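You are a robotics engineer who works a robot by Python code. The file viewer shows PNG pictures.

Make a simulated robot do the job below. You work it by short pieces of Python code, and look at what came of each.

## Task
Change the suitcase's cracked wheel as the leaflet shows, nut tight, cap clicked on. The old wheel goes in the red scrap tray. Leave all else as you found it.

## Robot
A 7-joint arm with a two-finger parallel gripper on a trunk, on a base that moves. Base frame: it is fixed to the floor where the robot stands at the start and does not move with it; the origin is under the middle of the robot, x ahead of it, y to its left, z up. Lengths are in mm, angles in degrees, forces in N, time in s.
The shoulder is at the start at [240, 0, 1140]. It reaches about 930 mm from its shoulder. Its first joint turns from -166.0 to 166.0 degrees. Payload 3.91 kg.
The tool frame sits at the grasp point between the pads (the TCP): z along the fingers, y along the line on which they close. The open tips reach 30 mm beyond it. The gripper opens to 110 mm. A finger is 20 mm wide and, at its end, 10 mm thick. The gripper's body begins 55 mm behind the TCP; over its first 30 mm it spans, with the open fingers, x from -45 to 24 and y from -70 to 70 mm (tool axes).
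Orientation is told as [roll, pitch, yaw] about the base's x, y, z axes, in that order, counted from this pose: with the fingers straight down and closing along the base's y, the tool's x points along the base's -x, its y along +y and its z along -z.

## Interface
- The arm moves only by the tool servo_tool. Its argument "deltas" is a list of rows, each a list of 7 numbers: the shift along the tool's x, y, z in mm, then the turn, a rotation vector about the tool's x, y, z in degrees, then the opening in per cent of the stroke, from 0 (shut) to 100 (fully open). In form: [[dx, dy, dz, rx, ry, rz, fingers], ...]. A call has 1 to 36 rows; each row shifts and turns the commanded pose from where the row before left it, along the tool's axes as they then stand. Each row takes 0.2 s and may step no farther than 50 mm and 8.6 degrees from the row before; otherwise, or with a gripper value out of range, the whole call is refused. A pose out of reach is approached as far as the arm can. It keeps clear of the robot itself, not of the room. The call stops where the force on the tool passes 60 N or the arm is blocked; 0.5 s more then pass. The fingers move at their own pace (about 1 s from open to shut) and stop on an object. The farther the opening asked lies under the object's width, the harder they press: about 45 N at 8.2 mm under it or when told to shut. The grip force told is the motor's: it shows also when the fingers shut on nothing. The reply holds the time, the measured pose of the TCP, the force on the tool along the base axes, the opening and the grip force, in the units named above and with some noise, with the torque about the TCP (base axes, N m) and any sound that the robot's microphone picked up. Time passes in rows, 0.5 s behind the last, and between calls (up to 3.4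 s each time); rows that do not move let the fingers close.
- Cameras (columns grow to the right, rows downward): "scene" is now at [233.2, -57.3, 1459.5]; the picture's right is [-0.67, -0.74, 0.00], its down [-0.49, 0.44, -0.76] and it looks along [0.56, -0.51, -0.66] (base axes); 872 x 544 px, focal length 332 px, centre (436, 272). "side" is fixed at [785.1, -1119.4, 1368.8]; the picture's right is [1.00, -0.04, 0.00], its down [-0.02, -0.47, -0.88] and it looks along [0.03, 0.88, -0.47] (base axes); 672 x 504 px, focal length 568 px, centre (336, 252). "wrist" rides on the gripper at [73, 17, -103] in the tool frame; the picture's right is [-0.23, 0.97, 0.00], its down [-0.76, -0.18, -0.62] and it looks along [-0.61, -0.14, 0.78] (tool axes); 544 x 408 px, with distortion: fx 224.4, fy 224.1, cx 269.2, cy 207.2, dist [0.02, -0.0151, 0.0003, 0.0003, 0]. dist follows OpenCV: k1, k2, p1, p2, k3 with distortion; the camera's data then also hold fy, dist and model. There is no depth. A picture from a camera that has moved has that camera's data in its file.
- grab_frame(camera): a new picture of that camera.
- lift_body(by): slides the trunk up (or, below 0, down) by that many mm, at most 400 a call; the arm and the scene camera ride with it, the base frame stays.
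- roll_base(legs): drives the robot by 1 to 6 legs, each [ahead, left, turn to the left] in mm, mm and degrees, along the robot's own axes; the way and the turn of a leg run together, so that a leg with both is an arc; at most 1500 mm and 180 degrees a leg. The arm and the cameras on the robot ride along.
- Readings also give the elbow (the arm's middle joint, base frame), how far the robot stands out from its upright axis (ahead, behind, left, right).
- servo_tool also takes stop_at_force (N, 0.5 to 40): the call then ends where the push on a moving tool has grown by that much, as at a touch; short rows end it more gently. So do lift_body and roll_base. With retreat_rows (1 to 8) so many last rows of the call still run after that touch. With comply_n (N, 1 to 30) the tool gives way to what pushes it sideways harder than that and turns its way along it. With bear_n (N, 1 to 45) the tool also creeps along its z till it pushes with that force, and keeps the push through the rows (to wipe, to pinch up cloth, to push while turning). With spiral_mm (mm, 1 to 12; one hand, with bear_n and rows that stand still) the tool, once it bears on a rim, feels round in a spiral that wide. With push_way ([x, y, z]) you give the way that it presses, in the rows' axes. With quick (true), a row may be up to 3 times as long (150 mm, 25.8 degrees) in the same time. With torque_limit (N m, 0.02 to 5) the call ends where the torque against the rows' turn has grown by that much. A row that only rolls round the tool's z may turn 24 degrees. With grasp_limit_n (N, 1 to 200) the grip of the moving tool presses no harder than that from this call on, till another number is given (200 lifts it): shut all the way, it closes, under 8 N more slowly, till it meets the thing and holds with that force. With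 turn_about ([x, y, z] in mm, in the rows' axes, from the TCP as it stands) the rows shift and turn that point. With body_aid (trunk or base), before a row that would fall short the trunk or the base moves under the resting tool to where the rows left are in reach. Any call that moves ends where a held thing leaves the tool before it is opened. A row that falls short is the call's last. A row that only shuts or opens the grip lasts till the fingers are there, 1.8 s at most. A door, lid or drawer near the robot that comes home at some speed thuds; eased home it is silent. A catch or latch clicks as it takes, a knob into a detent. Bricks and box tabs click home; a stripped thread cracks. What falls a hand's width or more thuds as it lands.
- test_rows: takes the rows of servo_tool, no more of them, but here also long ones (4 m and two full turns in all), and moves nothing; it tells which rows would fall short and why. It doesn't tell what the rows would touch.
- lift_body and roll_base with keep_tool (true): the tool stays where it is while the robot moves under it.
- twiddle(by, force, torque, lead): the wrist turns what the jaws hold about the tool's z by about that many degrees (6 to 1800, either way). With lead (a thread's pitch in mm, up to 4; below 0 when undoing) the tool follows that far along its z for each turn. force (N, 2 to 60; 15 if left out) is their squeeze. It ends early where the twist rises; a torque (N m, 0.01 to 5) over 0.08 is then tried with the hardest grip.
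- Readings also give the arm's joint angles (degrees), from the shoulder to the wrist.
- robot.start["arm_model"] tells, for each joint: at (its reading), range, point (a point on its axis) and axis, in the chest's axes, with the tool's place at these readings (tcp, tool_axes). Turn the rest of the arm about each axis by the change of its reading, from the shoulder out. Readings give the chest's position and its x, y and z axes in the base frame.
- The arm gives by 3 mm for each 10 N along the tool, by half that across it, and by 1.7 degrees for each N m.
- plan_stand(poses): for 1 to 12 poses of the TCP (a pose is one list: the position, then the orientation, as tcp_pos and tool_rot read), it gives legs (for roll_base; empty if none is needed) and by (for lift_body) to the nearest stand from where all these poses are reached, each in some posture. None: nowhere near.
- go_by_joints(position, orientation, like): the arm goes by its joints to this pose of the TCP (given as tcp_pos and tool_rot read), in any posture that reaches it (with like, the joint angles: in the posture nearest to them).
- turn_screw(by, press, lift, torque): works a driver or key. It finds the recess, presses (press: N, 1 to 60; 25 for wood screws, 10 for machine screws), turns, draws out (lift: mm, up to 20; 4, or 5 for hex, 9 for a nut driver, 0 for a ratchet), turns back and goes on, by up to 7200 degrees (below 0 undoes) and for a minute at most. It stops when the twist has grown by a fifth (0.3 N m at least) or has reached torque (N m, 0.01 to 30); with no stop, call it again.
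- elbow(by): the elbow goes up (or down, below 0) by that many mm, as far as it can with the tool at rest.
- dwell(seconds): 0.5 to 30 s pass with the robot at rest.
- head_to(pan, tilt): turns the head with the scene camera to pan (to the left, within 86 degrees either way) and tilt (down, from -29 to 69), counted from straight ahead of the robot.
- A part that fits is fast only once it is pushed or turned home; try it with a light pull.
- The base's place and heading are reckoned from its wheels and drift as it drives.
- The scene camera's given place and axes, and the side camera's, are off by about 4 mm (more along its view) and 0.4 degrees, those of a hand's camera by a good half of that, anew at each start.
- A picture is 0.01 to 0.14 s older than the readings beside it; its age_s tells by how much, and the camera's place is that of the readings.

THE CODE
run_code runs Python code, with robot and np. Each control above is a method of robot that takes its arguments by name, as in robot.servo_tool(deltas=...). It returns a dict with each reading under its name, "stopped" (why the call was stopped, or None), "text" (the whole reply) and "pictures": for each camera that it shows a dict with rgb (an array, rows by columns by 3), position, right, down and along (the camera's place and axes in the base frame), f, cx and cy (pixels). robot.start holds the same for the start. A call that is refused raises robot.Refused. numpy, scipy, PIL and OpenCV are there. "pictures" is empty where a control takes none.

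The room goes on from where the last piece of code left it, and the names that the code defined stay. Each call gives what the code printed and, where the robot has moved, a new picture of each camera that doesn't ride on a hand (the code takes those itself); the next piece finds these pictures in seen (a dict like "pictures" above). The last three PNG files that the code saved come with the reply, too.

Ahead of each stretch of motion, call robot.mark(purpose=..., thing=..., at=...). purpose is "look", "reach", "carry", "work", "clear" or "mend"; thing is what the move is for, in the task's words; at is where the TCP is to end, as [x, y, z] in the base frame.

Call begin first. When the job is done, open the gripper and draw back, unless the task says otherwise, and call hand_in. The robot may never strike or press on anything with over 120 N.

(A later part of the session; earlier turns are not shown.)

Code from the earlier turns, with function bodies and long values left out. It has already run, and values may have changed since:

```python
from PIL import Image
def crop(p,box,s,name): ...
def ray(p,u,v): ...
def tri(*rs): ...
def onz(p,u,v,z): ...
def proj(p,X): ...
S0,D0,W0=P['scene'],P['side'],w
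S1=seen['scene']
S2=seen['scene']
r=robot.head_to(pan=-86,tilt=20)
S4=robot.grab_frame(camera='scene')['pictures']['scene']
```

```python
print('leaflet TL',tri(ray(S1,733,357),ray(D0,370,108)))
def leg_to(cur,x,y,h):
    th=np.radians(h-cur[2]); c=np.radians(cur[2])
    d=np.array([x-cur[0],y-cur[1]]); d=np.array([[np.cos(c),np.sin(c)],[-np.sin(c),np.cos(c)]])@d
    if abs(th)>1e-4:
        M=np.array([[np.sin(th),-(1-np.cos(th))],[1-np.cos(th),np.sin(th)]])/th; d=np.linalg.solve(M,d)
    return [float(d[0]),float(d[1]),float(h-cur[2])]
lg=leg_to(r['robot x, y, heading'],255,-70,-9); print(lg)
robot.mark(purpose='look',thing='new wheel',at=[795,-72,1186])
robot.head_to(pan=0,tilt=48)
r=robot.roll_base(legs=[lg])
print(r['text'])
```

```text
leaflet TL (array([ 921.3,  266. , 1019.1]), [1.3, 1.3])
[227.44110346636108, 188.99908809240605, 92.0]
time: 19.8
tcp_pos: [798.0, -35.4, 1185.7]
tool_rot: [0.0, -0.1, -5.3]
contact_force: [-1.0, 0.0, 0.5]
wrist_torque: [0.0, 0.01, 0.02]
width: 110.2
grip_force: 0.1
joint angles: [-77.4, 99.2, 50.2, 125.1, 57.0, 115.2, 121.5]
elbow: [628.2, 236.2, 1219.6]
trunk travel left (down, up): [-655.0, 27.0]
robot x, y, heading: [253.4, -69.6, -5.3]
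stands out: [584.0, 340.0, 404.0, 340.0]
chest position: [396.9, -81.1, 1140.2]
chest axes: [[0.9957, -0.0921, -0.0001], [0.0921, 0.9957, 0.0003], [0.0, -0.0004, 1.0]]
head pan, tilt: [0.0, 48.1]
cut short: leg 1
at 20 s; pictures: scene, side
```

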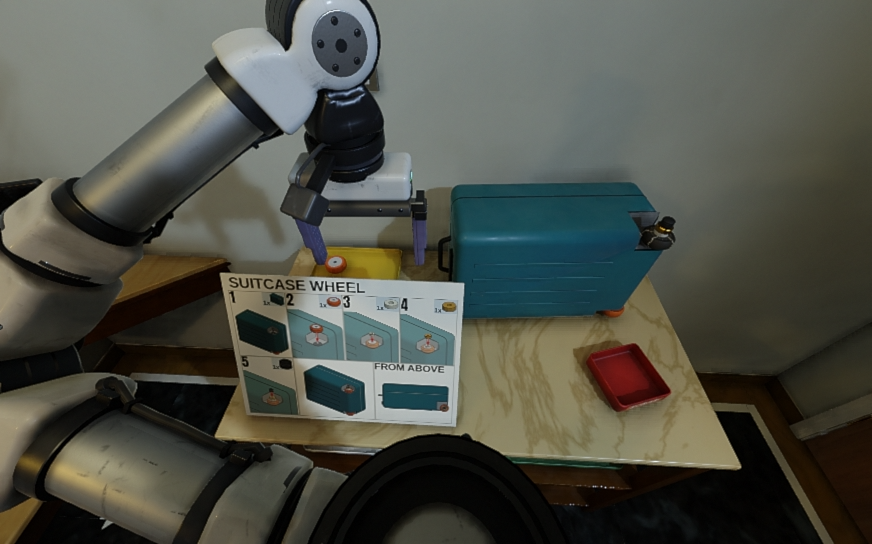

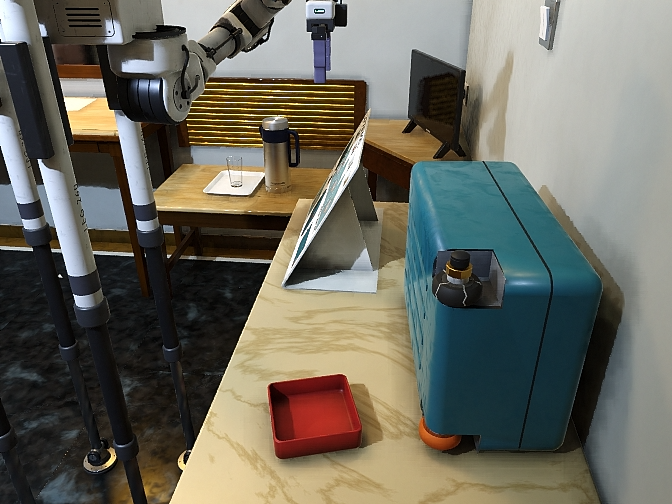

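```python
print(r['stopped'], r.get('cut short'))
def grab(cam,n=1):
    ps=[robot.grab_frame(camera=cam)['pictures'][cam] for i in range(n)]
    p=dict(ps[-1]); p['rgb']=np.mean([q['rgb'] for q in ps],0).round().astype(np.uint8); return p
S5=grab('scene',5)
print({a:b for a,b in S5.items() if a!='rgb'})
crop(S5,(215,235,475,435),5.5,'a.png')
crop(S5,(610,195,700,265),12,'b.png')
W1=grab('wrist')
crop(W1,(0,0,544,408),2.5,'c.png')
print(onz(S5,336,263,790),onz(S5,668,219,1057.7), onz(S5,741,467,765), onz(S5,214,436,765),onz(S5,221,273,1019),onz(S5,464,283,1019))
```

```text
None leg 1
{'position': array([ 506. ,  -90.9, 1449.2]), 'right': array([-9.290e-02, -9.957e-01, -3.000e-04]), 'down': array([-0.7411,  0.0694, -0.6678]), 'along': array([ 0.665 , -0.0618, -0.7443]), 'f': 332.1, 'cx': 436.0, 'cy': 272.0, 'age_s': 0.04}
[1153.3  123.5  790. ] [ 946.9 -562.5 1057.7] [ 593. -654.  765.] [736.1 315.6 765. ] [ 922.8  245.3 1019. ] [ 861.1 -171.4 1019. ]
at 20 s; pictures: a.png, b.png, c.png
```

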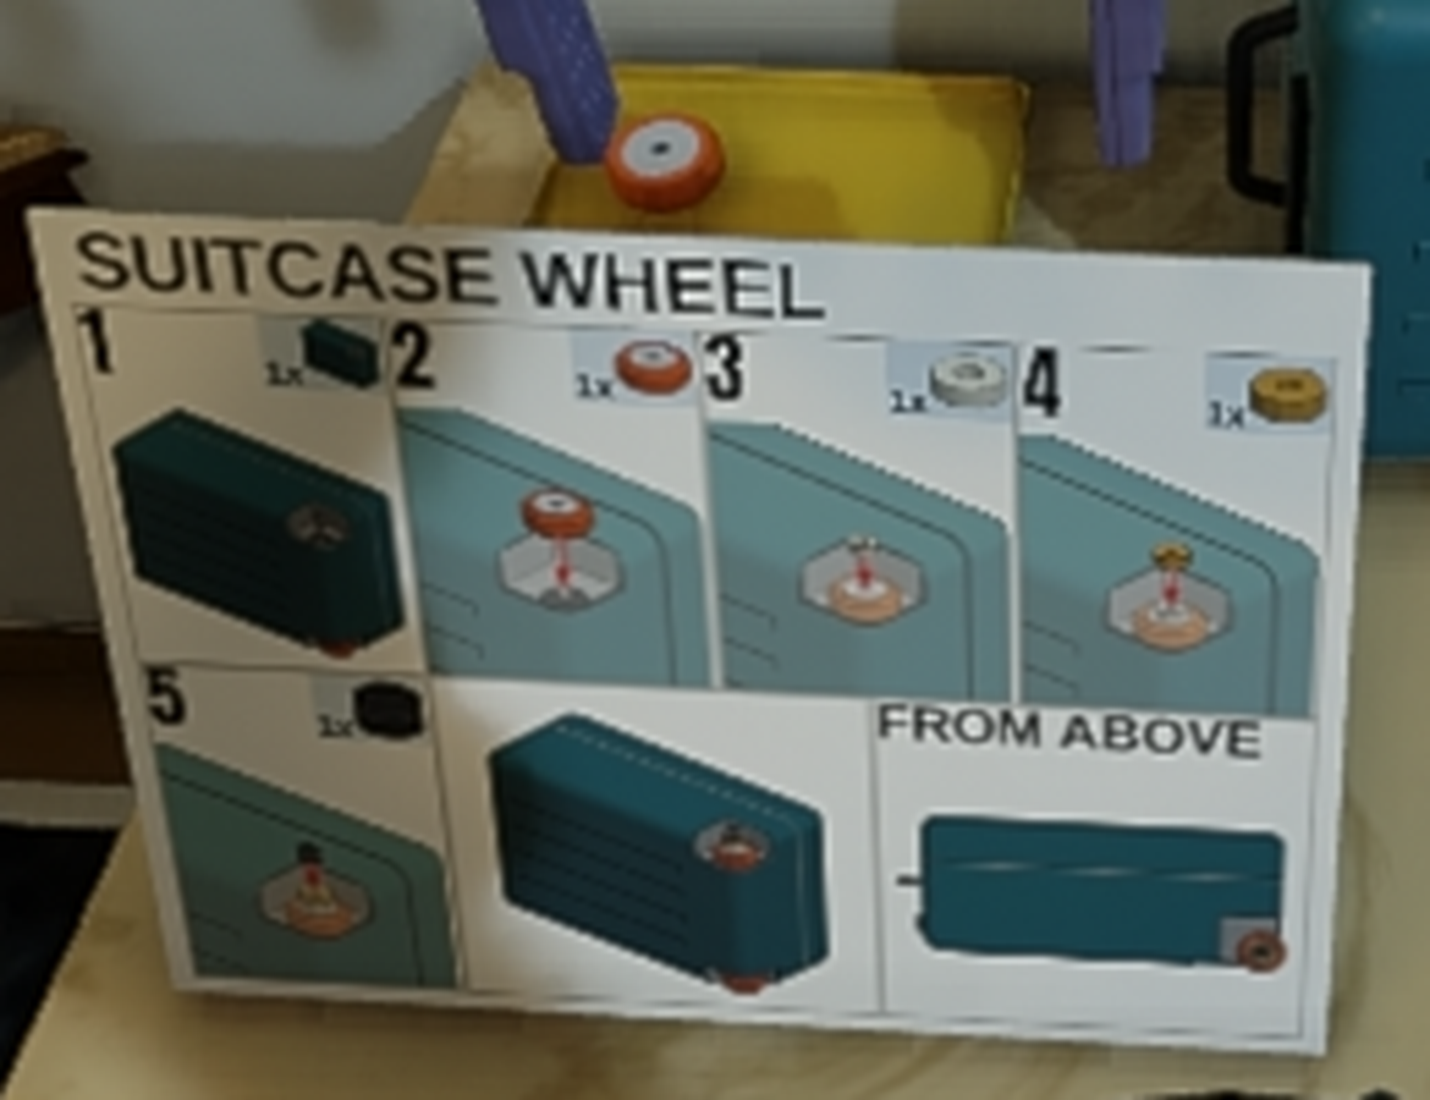

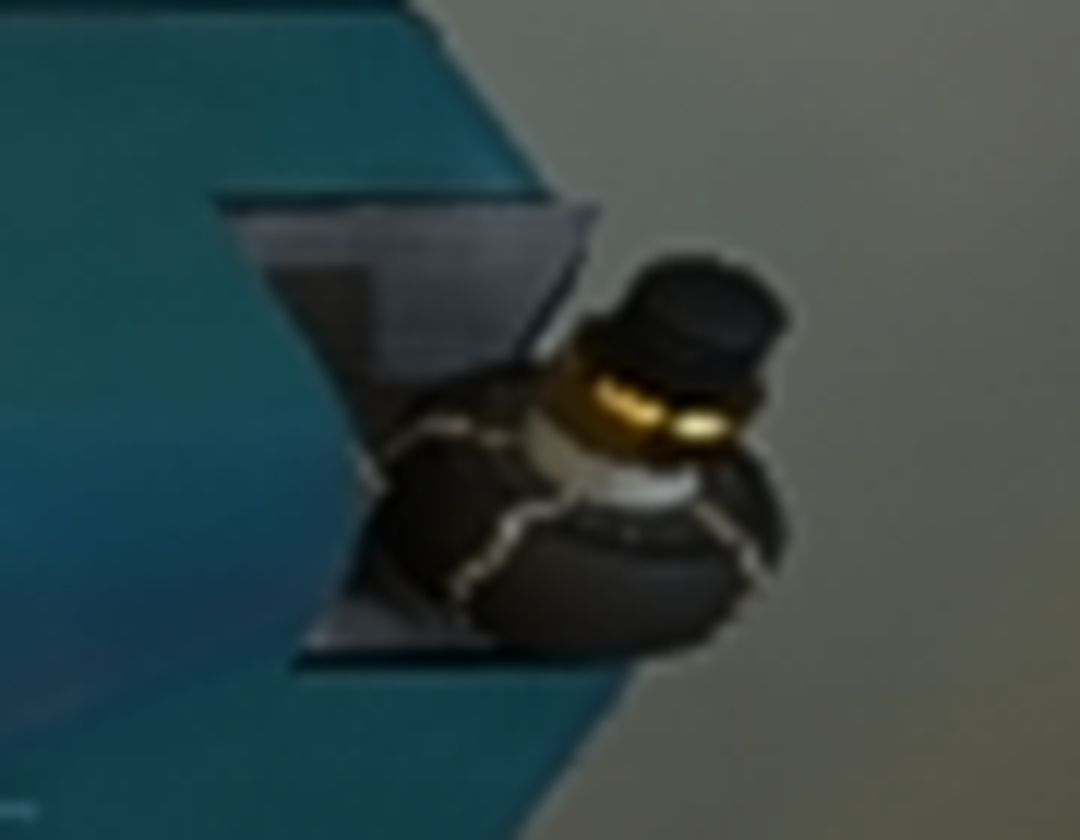

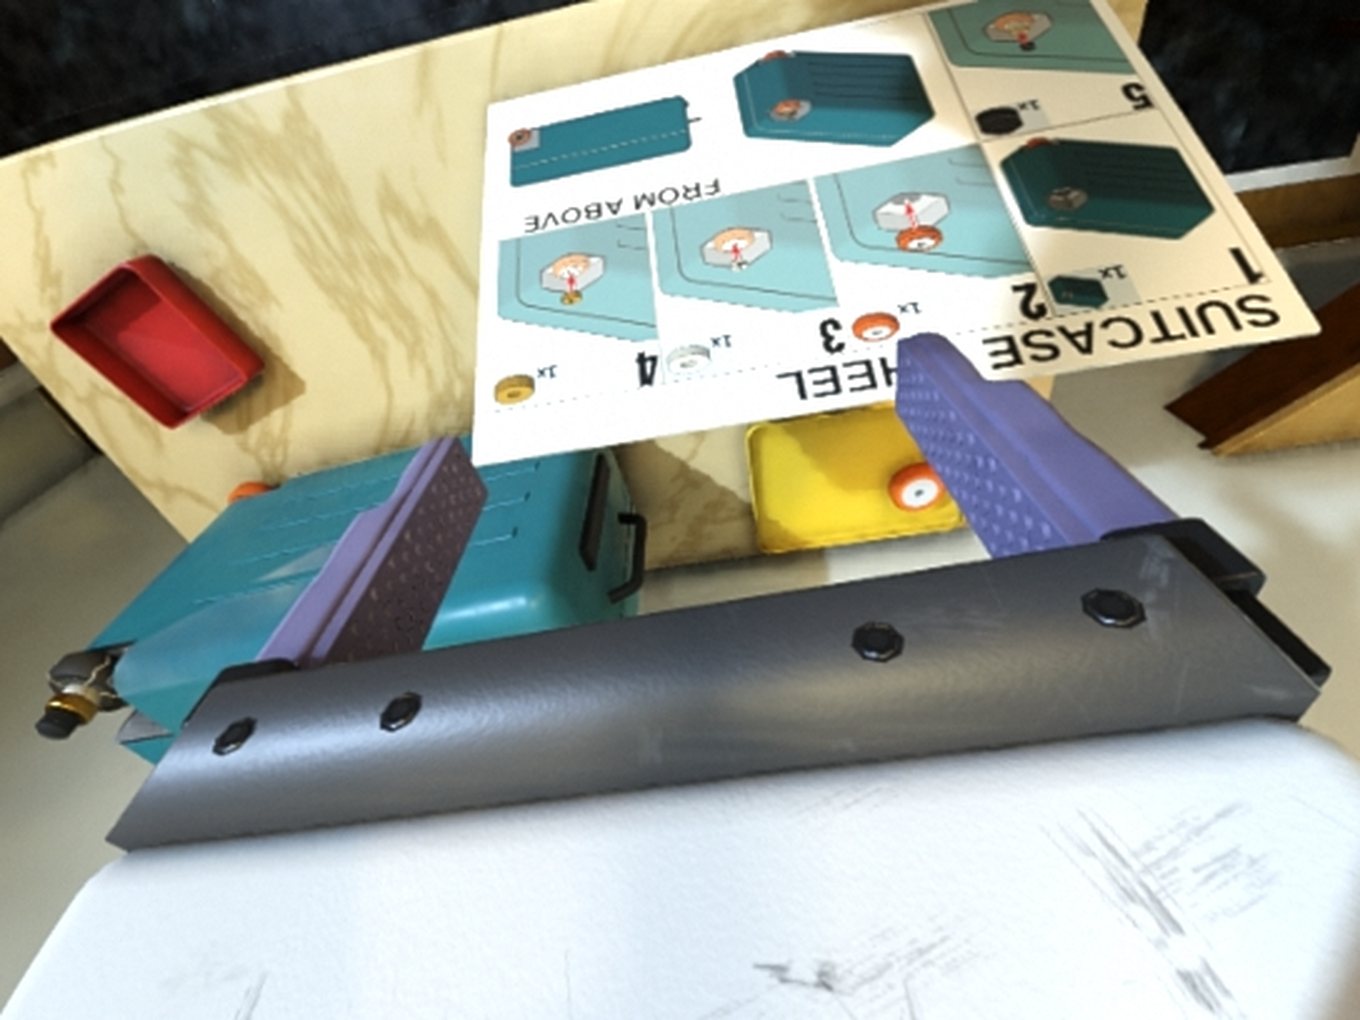

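```python
from scipy.spatial.transform import Rotation as Rot, Slerp
from scipy.ndimage import gaussian_filter1d
R0=np.diag([-1.,1,-1])
def RM(rpy): return Rot.from_euler('xyz',rpy,degrees=True).as_matrix()@R0
st=r
def brief(r):
    keys=['time','tcp_pos','tool_rot','contact_force','wrist_torque','width','grip_force','joint angles','elbow']
    skip=('trunk travel','robot x','stands out','chest axes','head pan')
    print(' | '.join(l for l in r['text'].split('\n') if not l.startswith(skip)), '| stopped:',r['stopped'])
def plan(wps,width,vmax=42,wmax=7.5,blend=18,start=None,w0=None,acc=14):
    # wps: list of [x,y,z,r,p,y]; corners blended; eased speed; returns rows
    s=list(st['tcp_pos'])+list(st['tool_rot']) if start is None else start
    W=np.array([s]+[list(q) for q in wps],float)
    W[:,3:]=np.degrees(np.unwrap(np.radians(W[:,3:]),axis=0))
    k=vmax/wmax
    def L(W): 
        d=np.diff(W,axis=0); return np.r_[0,np.cumsum(np.maximum(np.maximum(np.linalg.norm(d[:,:3],axis=1),k*np.linalg.norm(d[:,3:],axis=1)),1e-6))]
    l=L(W); u=np.linspace(0,l[-1],max(int(l[-1]*2),10))
    Q=np.stack([np.interp(u,l,W[:,i]) for i in range(6)],1)
    if len(wps)>1 and blend>0:
        m=min(int(8*blend),len(Q)-1)
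        E=np.r_[2*Q[0]-Q[m:0:-1],Q,2*Q[-1]-Q[-2:-m-2:-1]]
        Q=gaussian_filter1d(E,2*blend,axis=0,truncate=2.5)[m:-m]
    l=L(Q); T=l[-1]
    n=1
    while True:
        v=np.array([min(vmax,acc*(i+.6),acc*(n-i-.6)) for i in range(n)])
        if v.sum()>=T: break
        n+=1
    u=np.r_[0,np.cumsum(v)]/v.sum()*T
    Q=np.stack([np.interp(u,l,Q[:,i]) for i in range(6)],1)
    rows=[]
    for i,(a,b) in enumerate(zip(Q[:-1],Q[1:])):
        Ra,Rb=RM(a[3:]),RM(b[3:])
        rows.append([float(x) for x in (*(Ra.T@(b[:3]-a[:3])),*Rot.from_matrix(Ra.T@Rb).as_rotvec(degrees=True),min(100,width/1.1))])
    return rows
def servo(rows,**k):
    global st
    st=robot.servo_tool(deltas=rows,**k); brief(st); return st
def go(wps,width,still=0,kw={},**k):
    rows=plan(wps,width,**k)+[[0,0,0,0,0,0,min(100,width/1.1)]]*still
    return servo(rows,**kw)
rows=plan([[947,-560,1120,0,0,74]],46); print(len(rows))
print(robot.test_rows(deltas=rows)['text'])
rows=plan([[1153,123,1120,0,0,-9],[1153,123,800,0,0,-9]],80); print(len(rows))
print(robot.test_rows(deltas=rows)['text'])
print(robot.plan_stand(poses=[[947,-560,1140,0,0,74],[947,-560,1035,0,0,40],[1153,123,800,0,0,-9],[770,-520,805,0,0,40]])['text'])
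print('spare',tri(ray(S5,215+660/5.5,235+149/5.5),ray(W1,917/2.5,492/2.5)))
print('cap',tri(ray(S5,610+710/12,195+300/12),ray(W1,52/2.5,727/2.5)))
```

```text
17
every row is in reach
20
would fall short: row 10, 11 (row 10: joint 7 at its end (1 is at the shoulder); short by 30.0 mm and 1.0 degrees; another posture of the arm reaches the last pose; with body_aid the robot looks for a place from which the rows are in reach)
legs: [[75.0, 150.0, 0.0], [0.0, 0.0, -30.0]]
by: 0.0
spare (array([1133.7,  119.5,  813.3]), [0.7, 0.7])
cap (array([ 933.4, -551.6, 1067.3]), [0.1, 0.1])
at 20 s; pictures: scene, side
```

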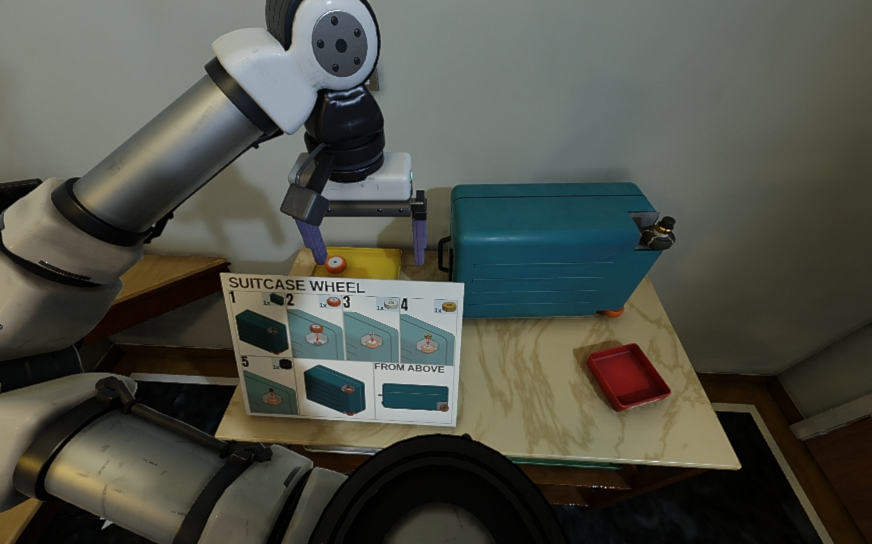

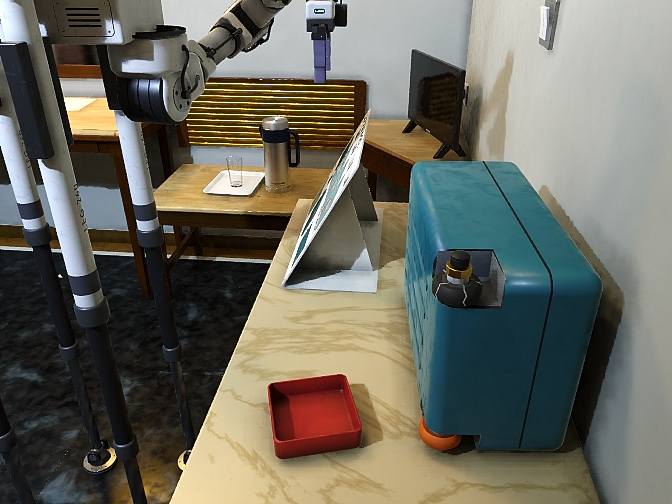

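```python
print(robot.test_rows(deltas=plan([[1153,123,1120,0,0,50],[1153,123,800,0,0,50]],80))['text'])
robot.mark(purpose='reach',thing='cap',at=[947,-560,1115])
st=robot.head_to(pan=-35,tilt=42)
go([[947,-560,1115,0,0,74]],46)
def views(n=4,sb=(400,200,540,330),wb=(150,90,400,290)):
    global W,D,S
    W=grab('wrist',n);D=grab('side',n);S=grab('scene',n)
    crop(W,wb,1100/(wb[2]-wb[0]),'a.png')
    tip=np.array(st['tcp_pos'])-[0,0,35]
    u,v=proj(D,tip)[0].round().astype(int) if sb is None else (0,0)
    if sb is None: sb=(u-70,v-65,u+70,v+65)
    crop(D,sb,8,'b.png')
    u,v=proj(S,tip)[0].round().astype(int)
    crop(S,(u-50,v-45,u+50,v+45),9,'c.png'); print('boxes',wb,1100/(wb[2]-wb[0]),sb,8,(u-50,v-45),9)
views()
Wa,Da,Sa=W,D,S; sta=st
```

```text
every row is in reach
time: 25.0 | tcp_pos: [943.4, -560.3, 1115.7] | tool_rot: [0.1, -0.1, 73.7] | contact_force: [0.7, -0.5, -0.5] | wrist_torque: [-0.01, 0.03, -0.05] | width: 45.8 | grip_force: 0.0 | joint angles: [13.3, 109.6, 94.4, 53.8, 71.5, 98.1, 33.3] | elbow: [807.0, -228.9, 1258.4] | joints allow a turn about the tool's z of: [140.0, -210.0] | chest position: [397.0, -80.6, 1140.7] | stopped: None
boxes (150, 90, 400, 290) 4.4 (400, 200, 540, 330) 8 (np.int64(400), np.int64(165)) 9
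at 25 s; pictures: scene, side, a.png, b.png, c.png
```

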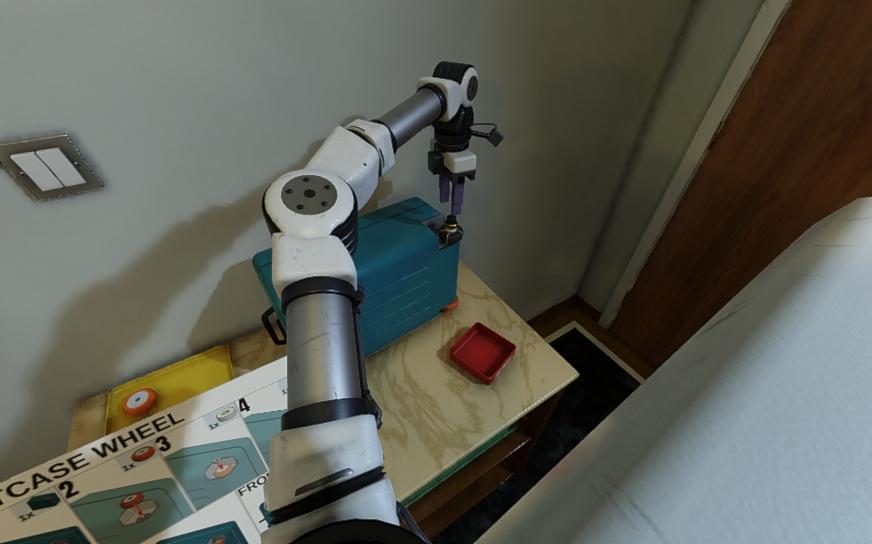

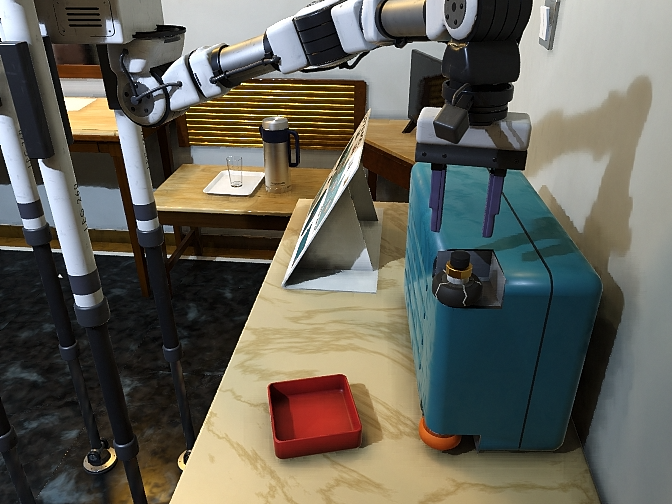

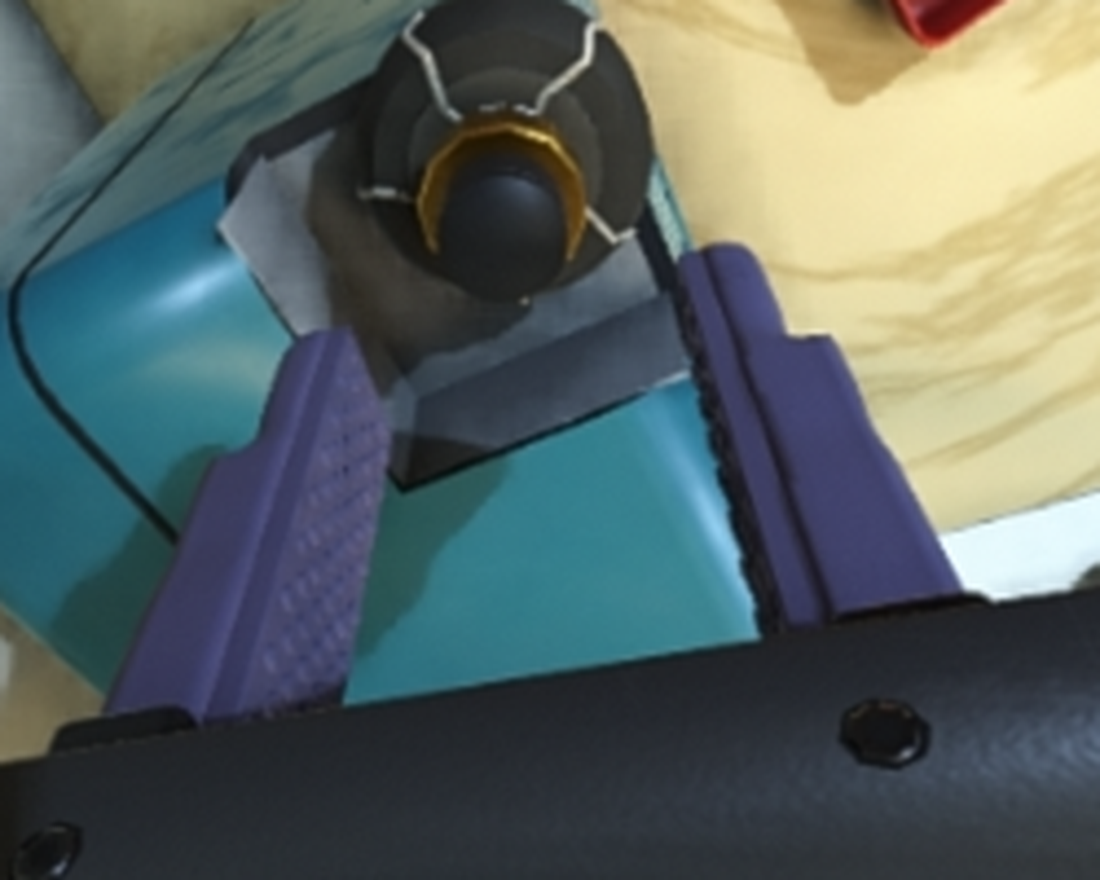

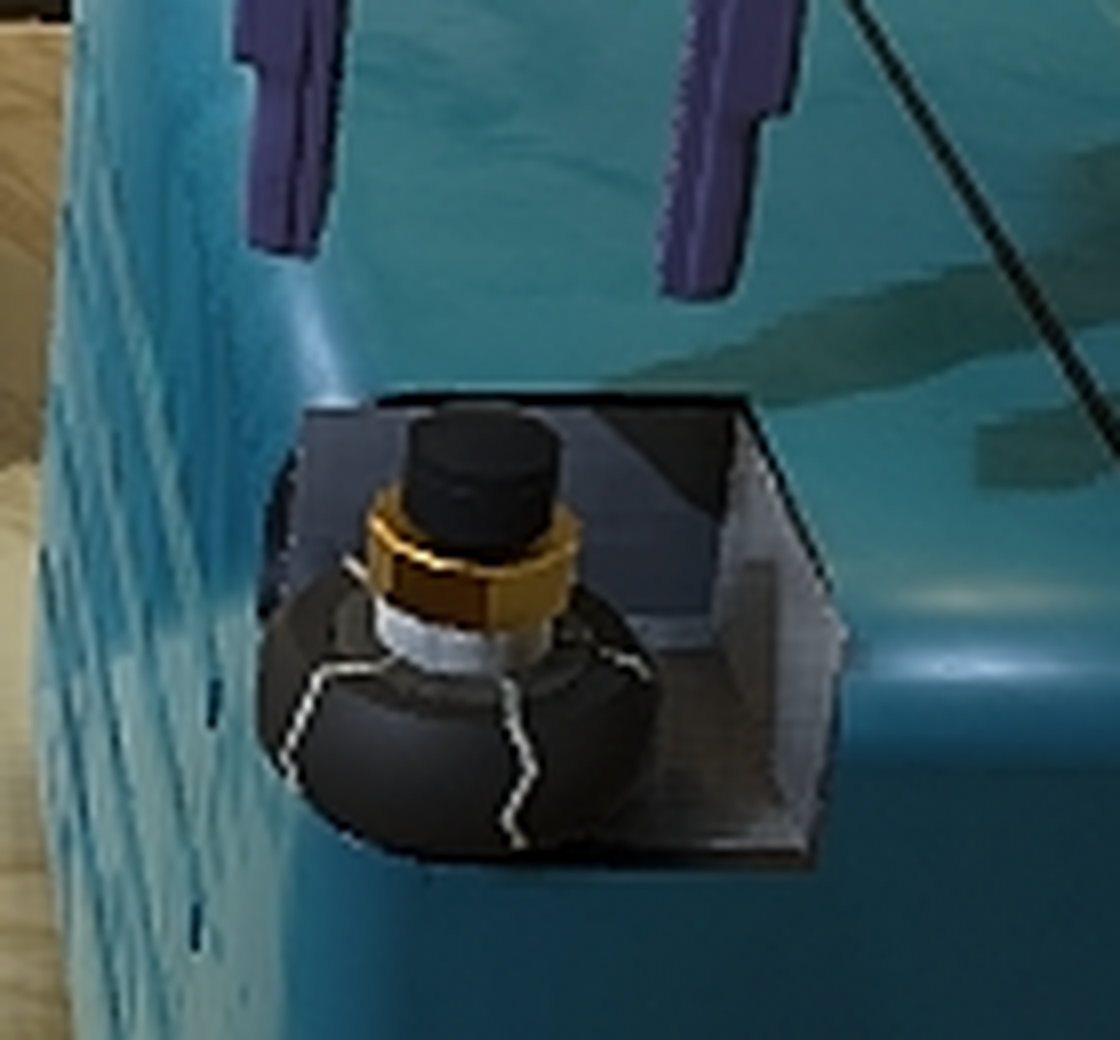

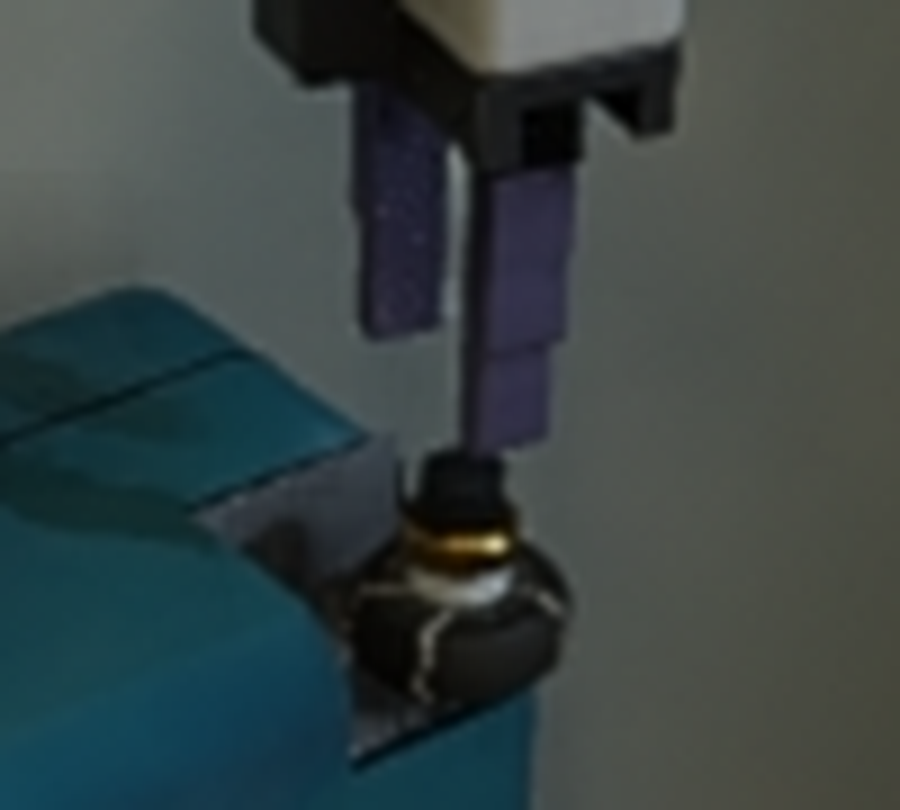

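```python
from PIL import ImageDraw
def fingers(s):
    R=RM(s['tool_rot']);t=np.array(s['tcp_pos']);h=s['width']/2;out=[]
    for g in (1,-1):
        out.append(np.array([[10,g*h,0],[10,g*h,30],[-10,g*h,30],[-10,g*h,0]])@R.T+t)
        out.append(np.array([[10,g*h,30],[10,g*(h+10),30],[-10,g*(h+10),30],[-10,g*h,30]])@R.T+t)
    return out
def circ(x,y,z,d,n=48):
    a=np.linspace(0,2*np.pi,n); return np.stack([x+d/2*np.cos(a),y+d/2*np.sin(a),z+0*a],1)
def overlay(p,box,s,polys,name,off=(0,0),gam=1.0):
    rgb=(255*(p['rgb']/255.)**gam).astype(np.uint8)
    im=Image.fromarray(rgb).crop(box); im=im.resize((int(im.width*s),int(im.height*s)),Image.LANCZOS)
    d=ImageDraw.Draw(im)
    for q in polys:
        uv=(proj(p,q)+np.array(off)-np.array(box[:2]))*s
        d.line([tuple(a) for a in uv],fill=(0,255,0),width=1)
    im.save(name)
print(tri(ray(Wa,150+503/4.4,90+240/4.4),ray(Sa,400+462/9,165+468/9)))
print(tri(ray(Wa,150+503/4.4,90+240/4.4),ray(Da,400+484/8,200+440/8)))
ax=(945,-559)
stack=lambda x,y,z:[circ(x,y,z,22),circ(x,y,z-13,30),circ(x,y,z-23,30),circ(x,y,z-43,58)]
pl=fingers(sta)+stack(*ax,1058)
overlay(Wa,(190,70,350,200),7,pl,'a.png',gam=.7)
overlay(Da,(415,205,515,315),10,pl,'b.png',gam=.7)
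overlay(Sa,(420,185,480,255),14,pl,'c.png',gam=.7)
```

```text
(array([ 944.2, -567.5, 1058.2]), [1.7, 1.7])
(array([ 942.5, -572.1, 1067.1]), [1.9, 1.9])
at 25 s; pictures: a.png, b.png, c.png
```

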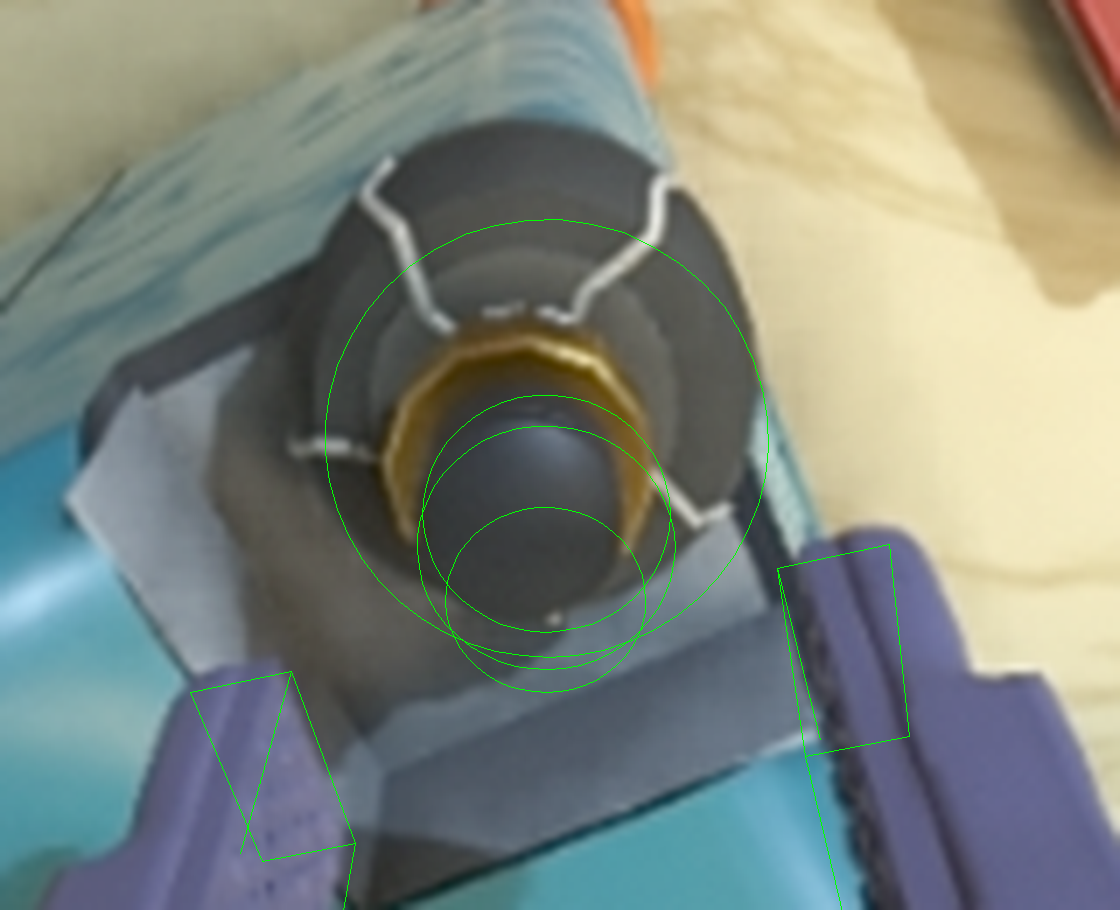

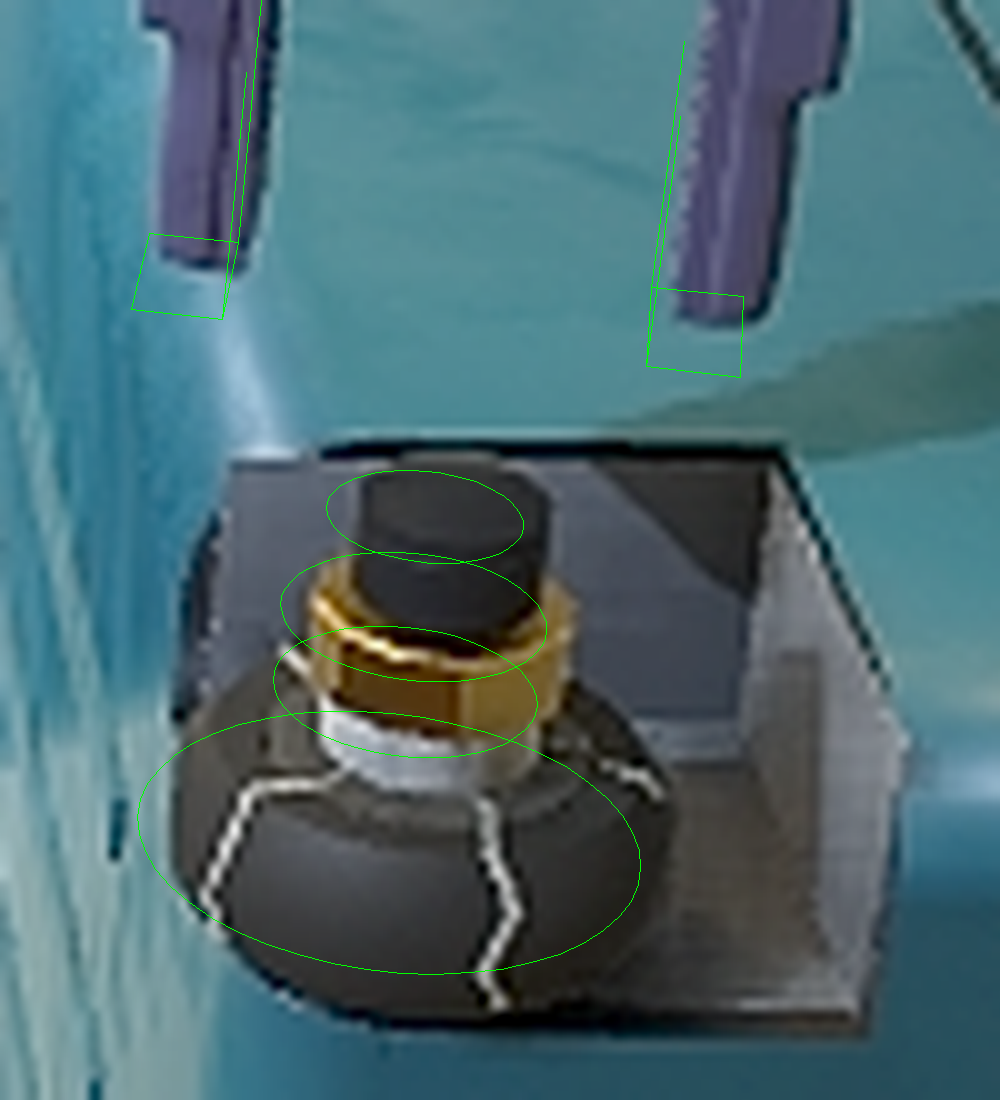

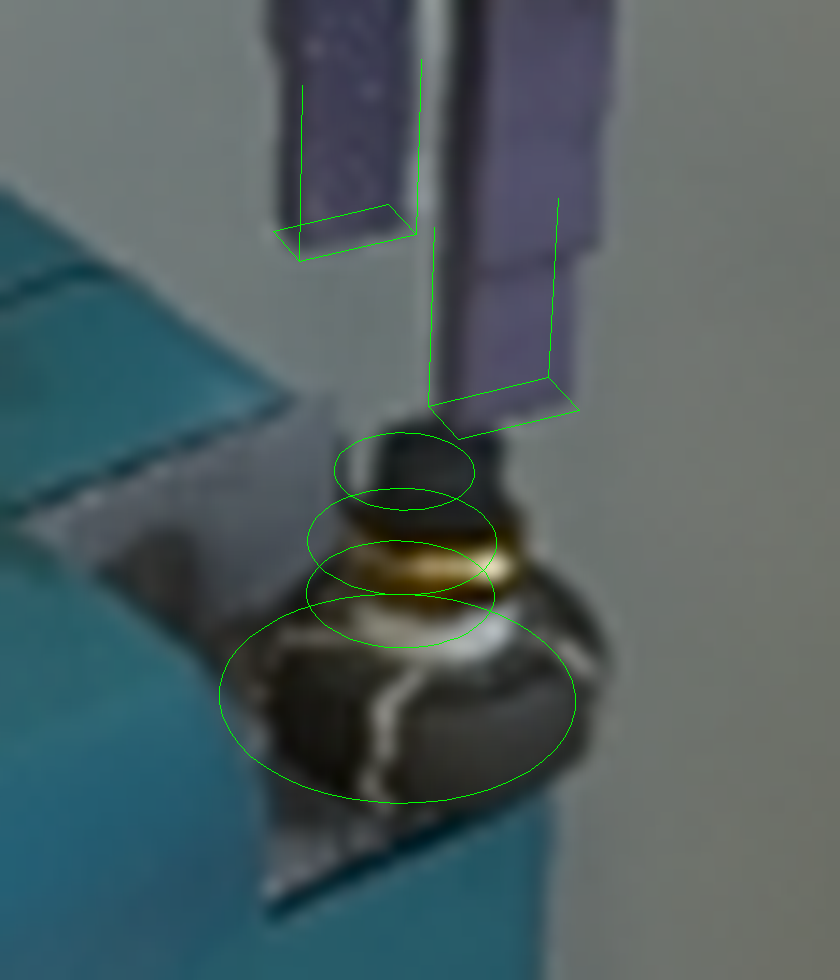

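```python
oW=np.array([0,-2.]);oD=np.array([2.5,-4.7]);oS=np.array([.2,-.5])
rs=[ray(Wa,*(np.array([190+525/7,70+517/7])-oW)),ray(Da,*(np.array([415+45.6,205+49.8])-oD)),ray(Sa,*(np.array([420+438/14,185+455/14])-oS))]
x,e=tri(*rs);print(x,e,tri(*rs[:2]))
pl=fingers(sta)+stack(*x)+[circ(x[0],x[1],x[2]-31,26)]
overlay(Wa,(190,70,350,200),7,pl,'a.png',oW,gam=.7)
overlay(Da,(415,205,515,315),10,pl,'b.png',oD,gam=.7)
overlay(Sa,(420,185,480,255),14,pl,'c.png',oS,gam=.7)
```

```text
[ 944.  -565.9 1057.3] [1.5, 0.7, 1.0] (array([ 943. , -567.9, 1059.2]), [0.5, 0.5])
at 25 s; pictures: a.png, b.png, c.png
```

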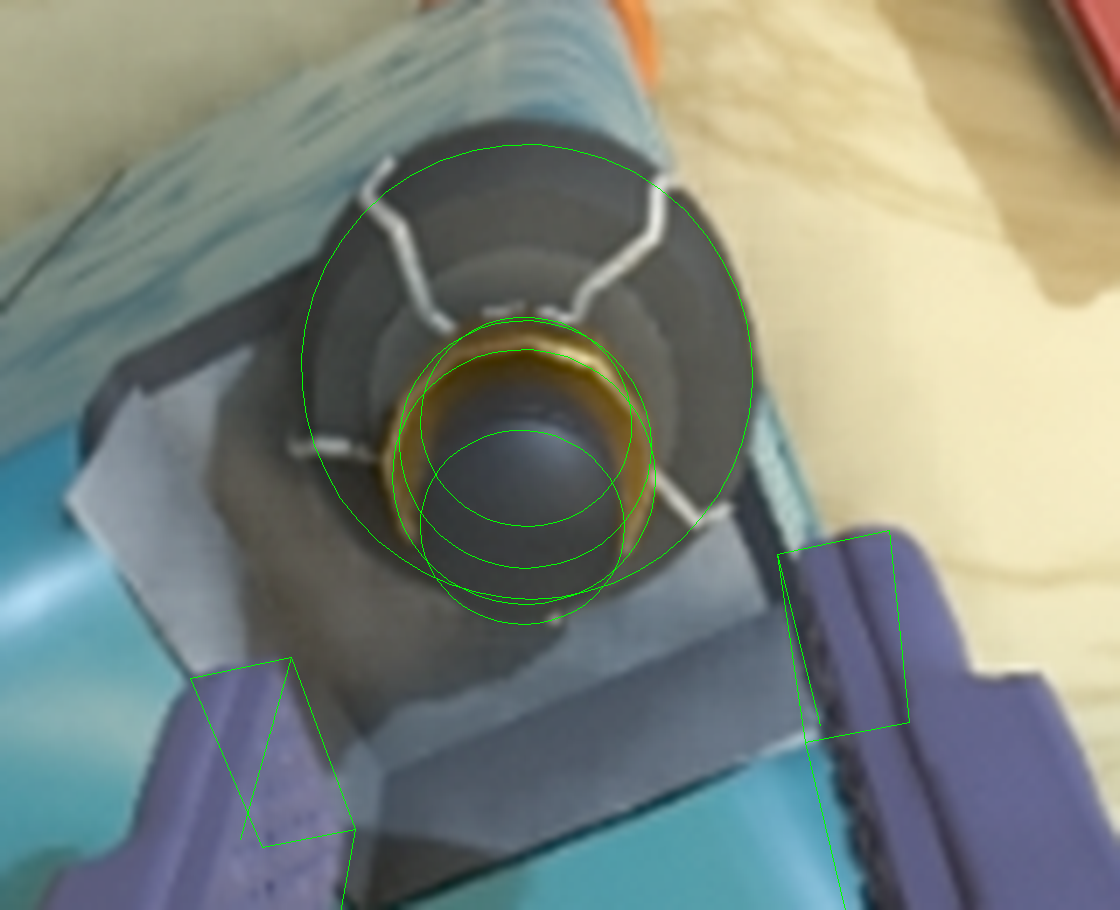

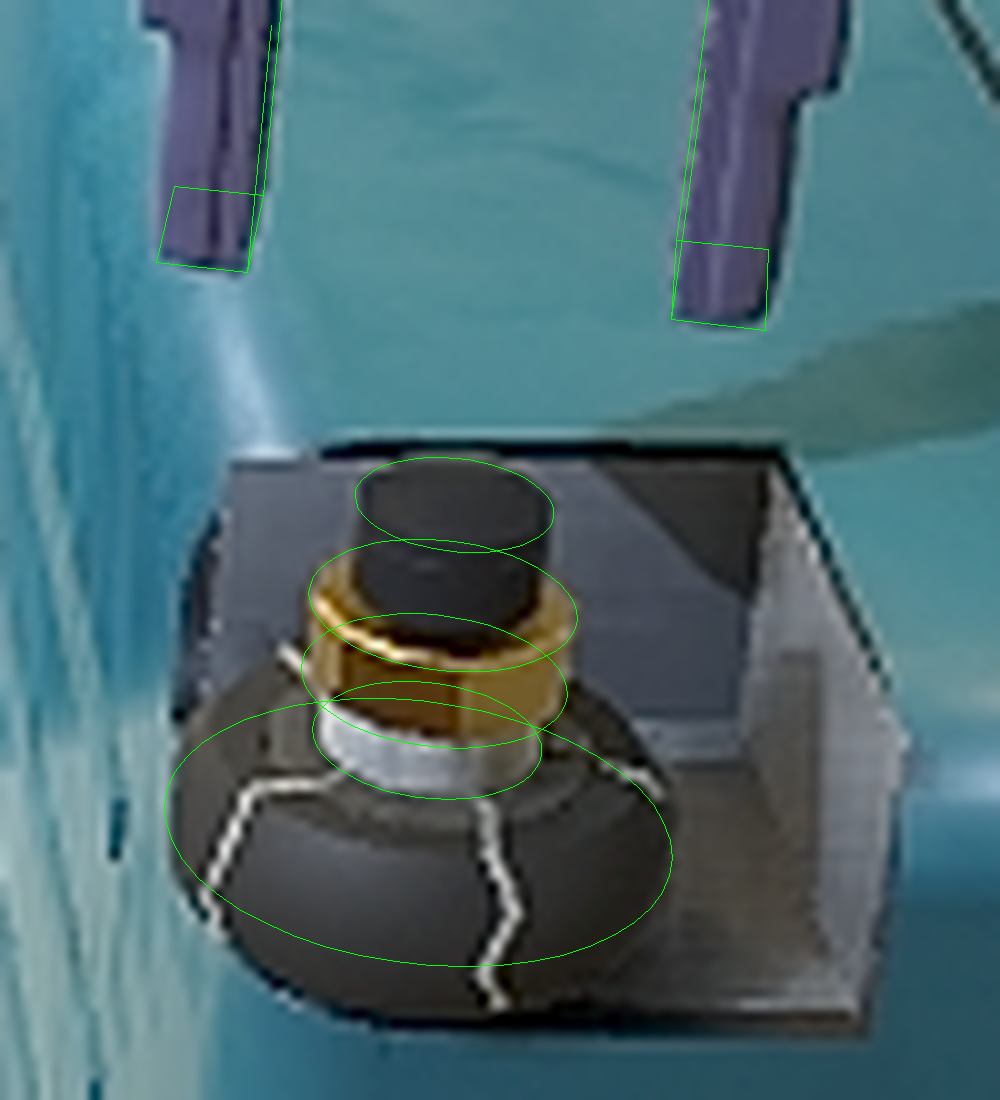

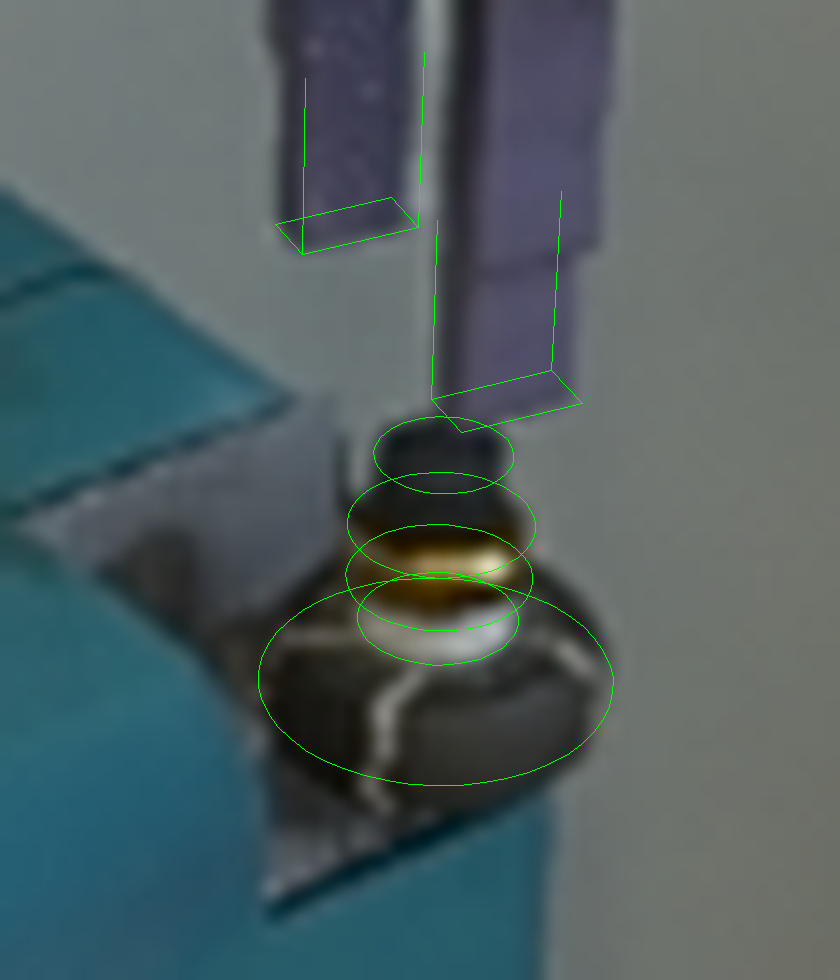

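```python
robot.mark(purpose='reach',thing='cap',at=[944,-566.5,1078])
go([[944,-566.5,1078,0,0,74]],36,acc=8)
def ov(polys=[],wb=(190,95,350,225),n=4,fing=True):
    global W,D,S
    W=grab('wrist',n);D=grab('side',n);S=grab('scene',n)
    pl=(fingers(st) if fing else [])+polys
    tip=np.array(st['tcp_pos'])-[0,0,38]
    overlay(W,wb,7 if wb[2]-wb[0]<=160 else 1120/(wb[2]-wb[0]),pl,'a.png',oW,gam=.7)
    u,v=[int(a) for a in proj(D,tip)[0].round()]
    overlay(D,(u-50,v-50,u+50,v+45),10,pl,'b.png',oD,gam=.7); print('side box',u-50,v-50,'x10')
    u,v=[int(a) for a in proj(S,tip)[0].round()]
    overlay(S,(u-30,v-30,u+30,v+30),12,pl,'c.png',oS,gam=.7); print('scene box',u-30,v-30,'x12')
ov(stack(944,-566.5,1058)[:3]); Wb,Db,Sb,stb=W,D,S,st
```

```text
time: 26.4 | tcp_pos: [944.3, -566.6, 1076.1] | tool_rot: [0.0, -0.1, 74.1] | contact_force: [0.1, 0.5, -0.5] | wrist_torque: [-0.05, -0.02, -0.01] | width: 35.6 | grip_force: 0.0 | joint angles: [13.4, 106.7, 95.7, 55.2, 73.0, 95.0, 32.3] | elbow: [813.6, -233.7, 1241.1] | joints allow a turn about the tool's z of: [140.0, -210.0] | chest position: [397.0, -80.6, 1140.7] | stopped: None
side box 407 225 x10
scene box 421 195 x12
at 26 s; pictures: scene, side, a.png, b.png, c.png
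```

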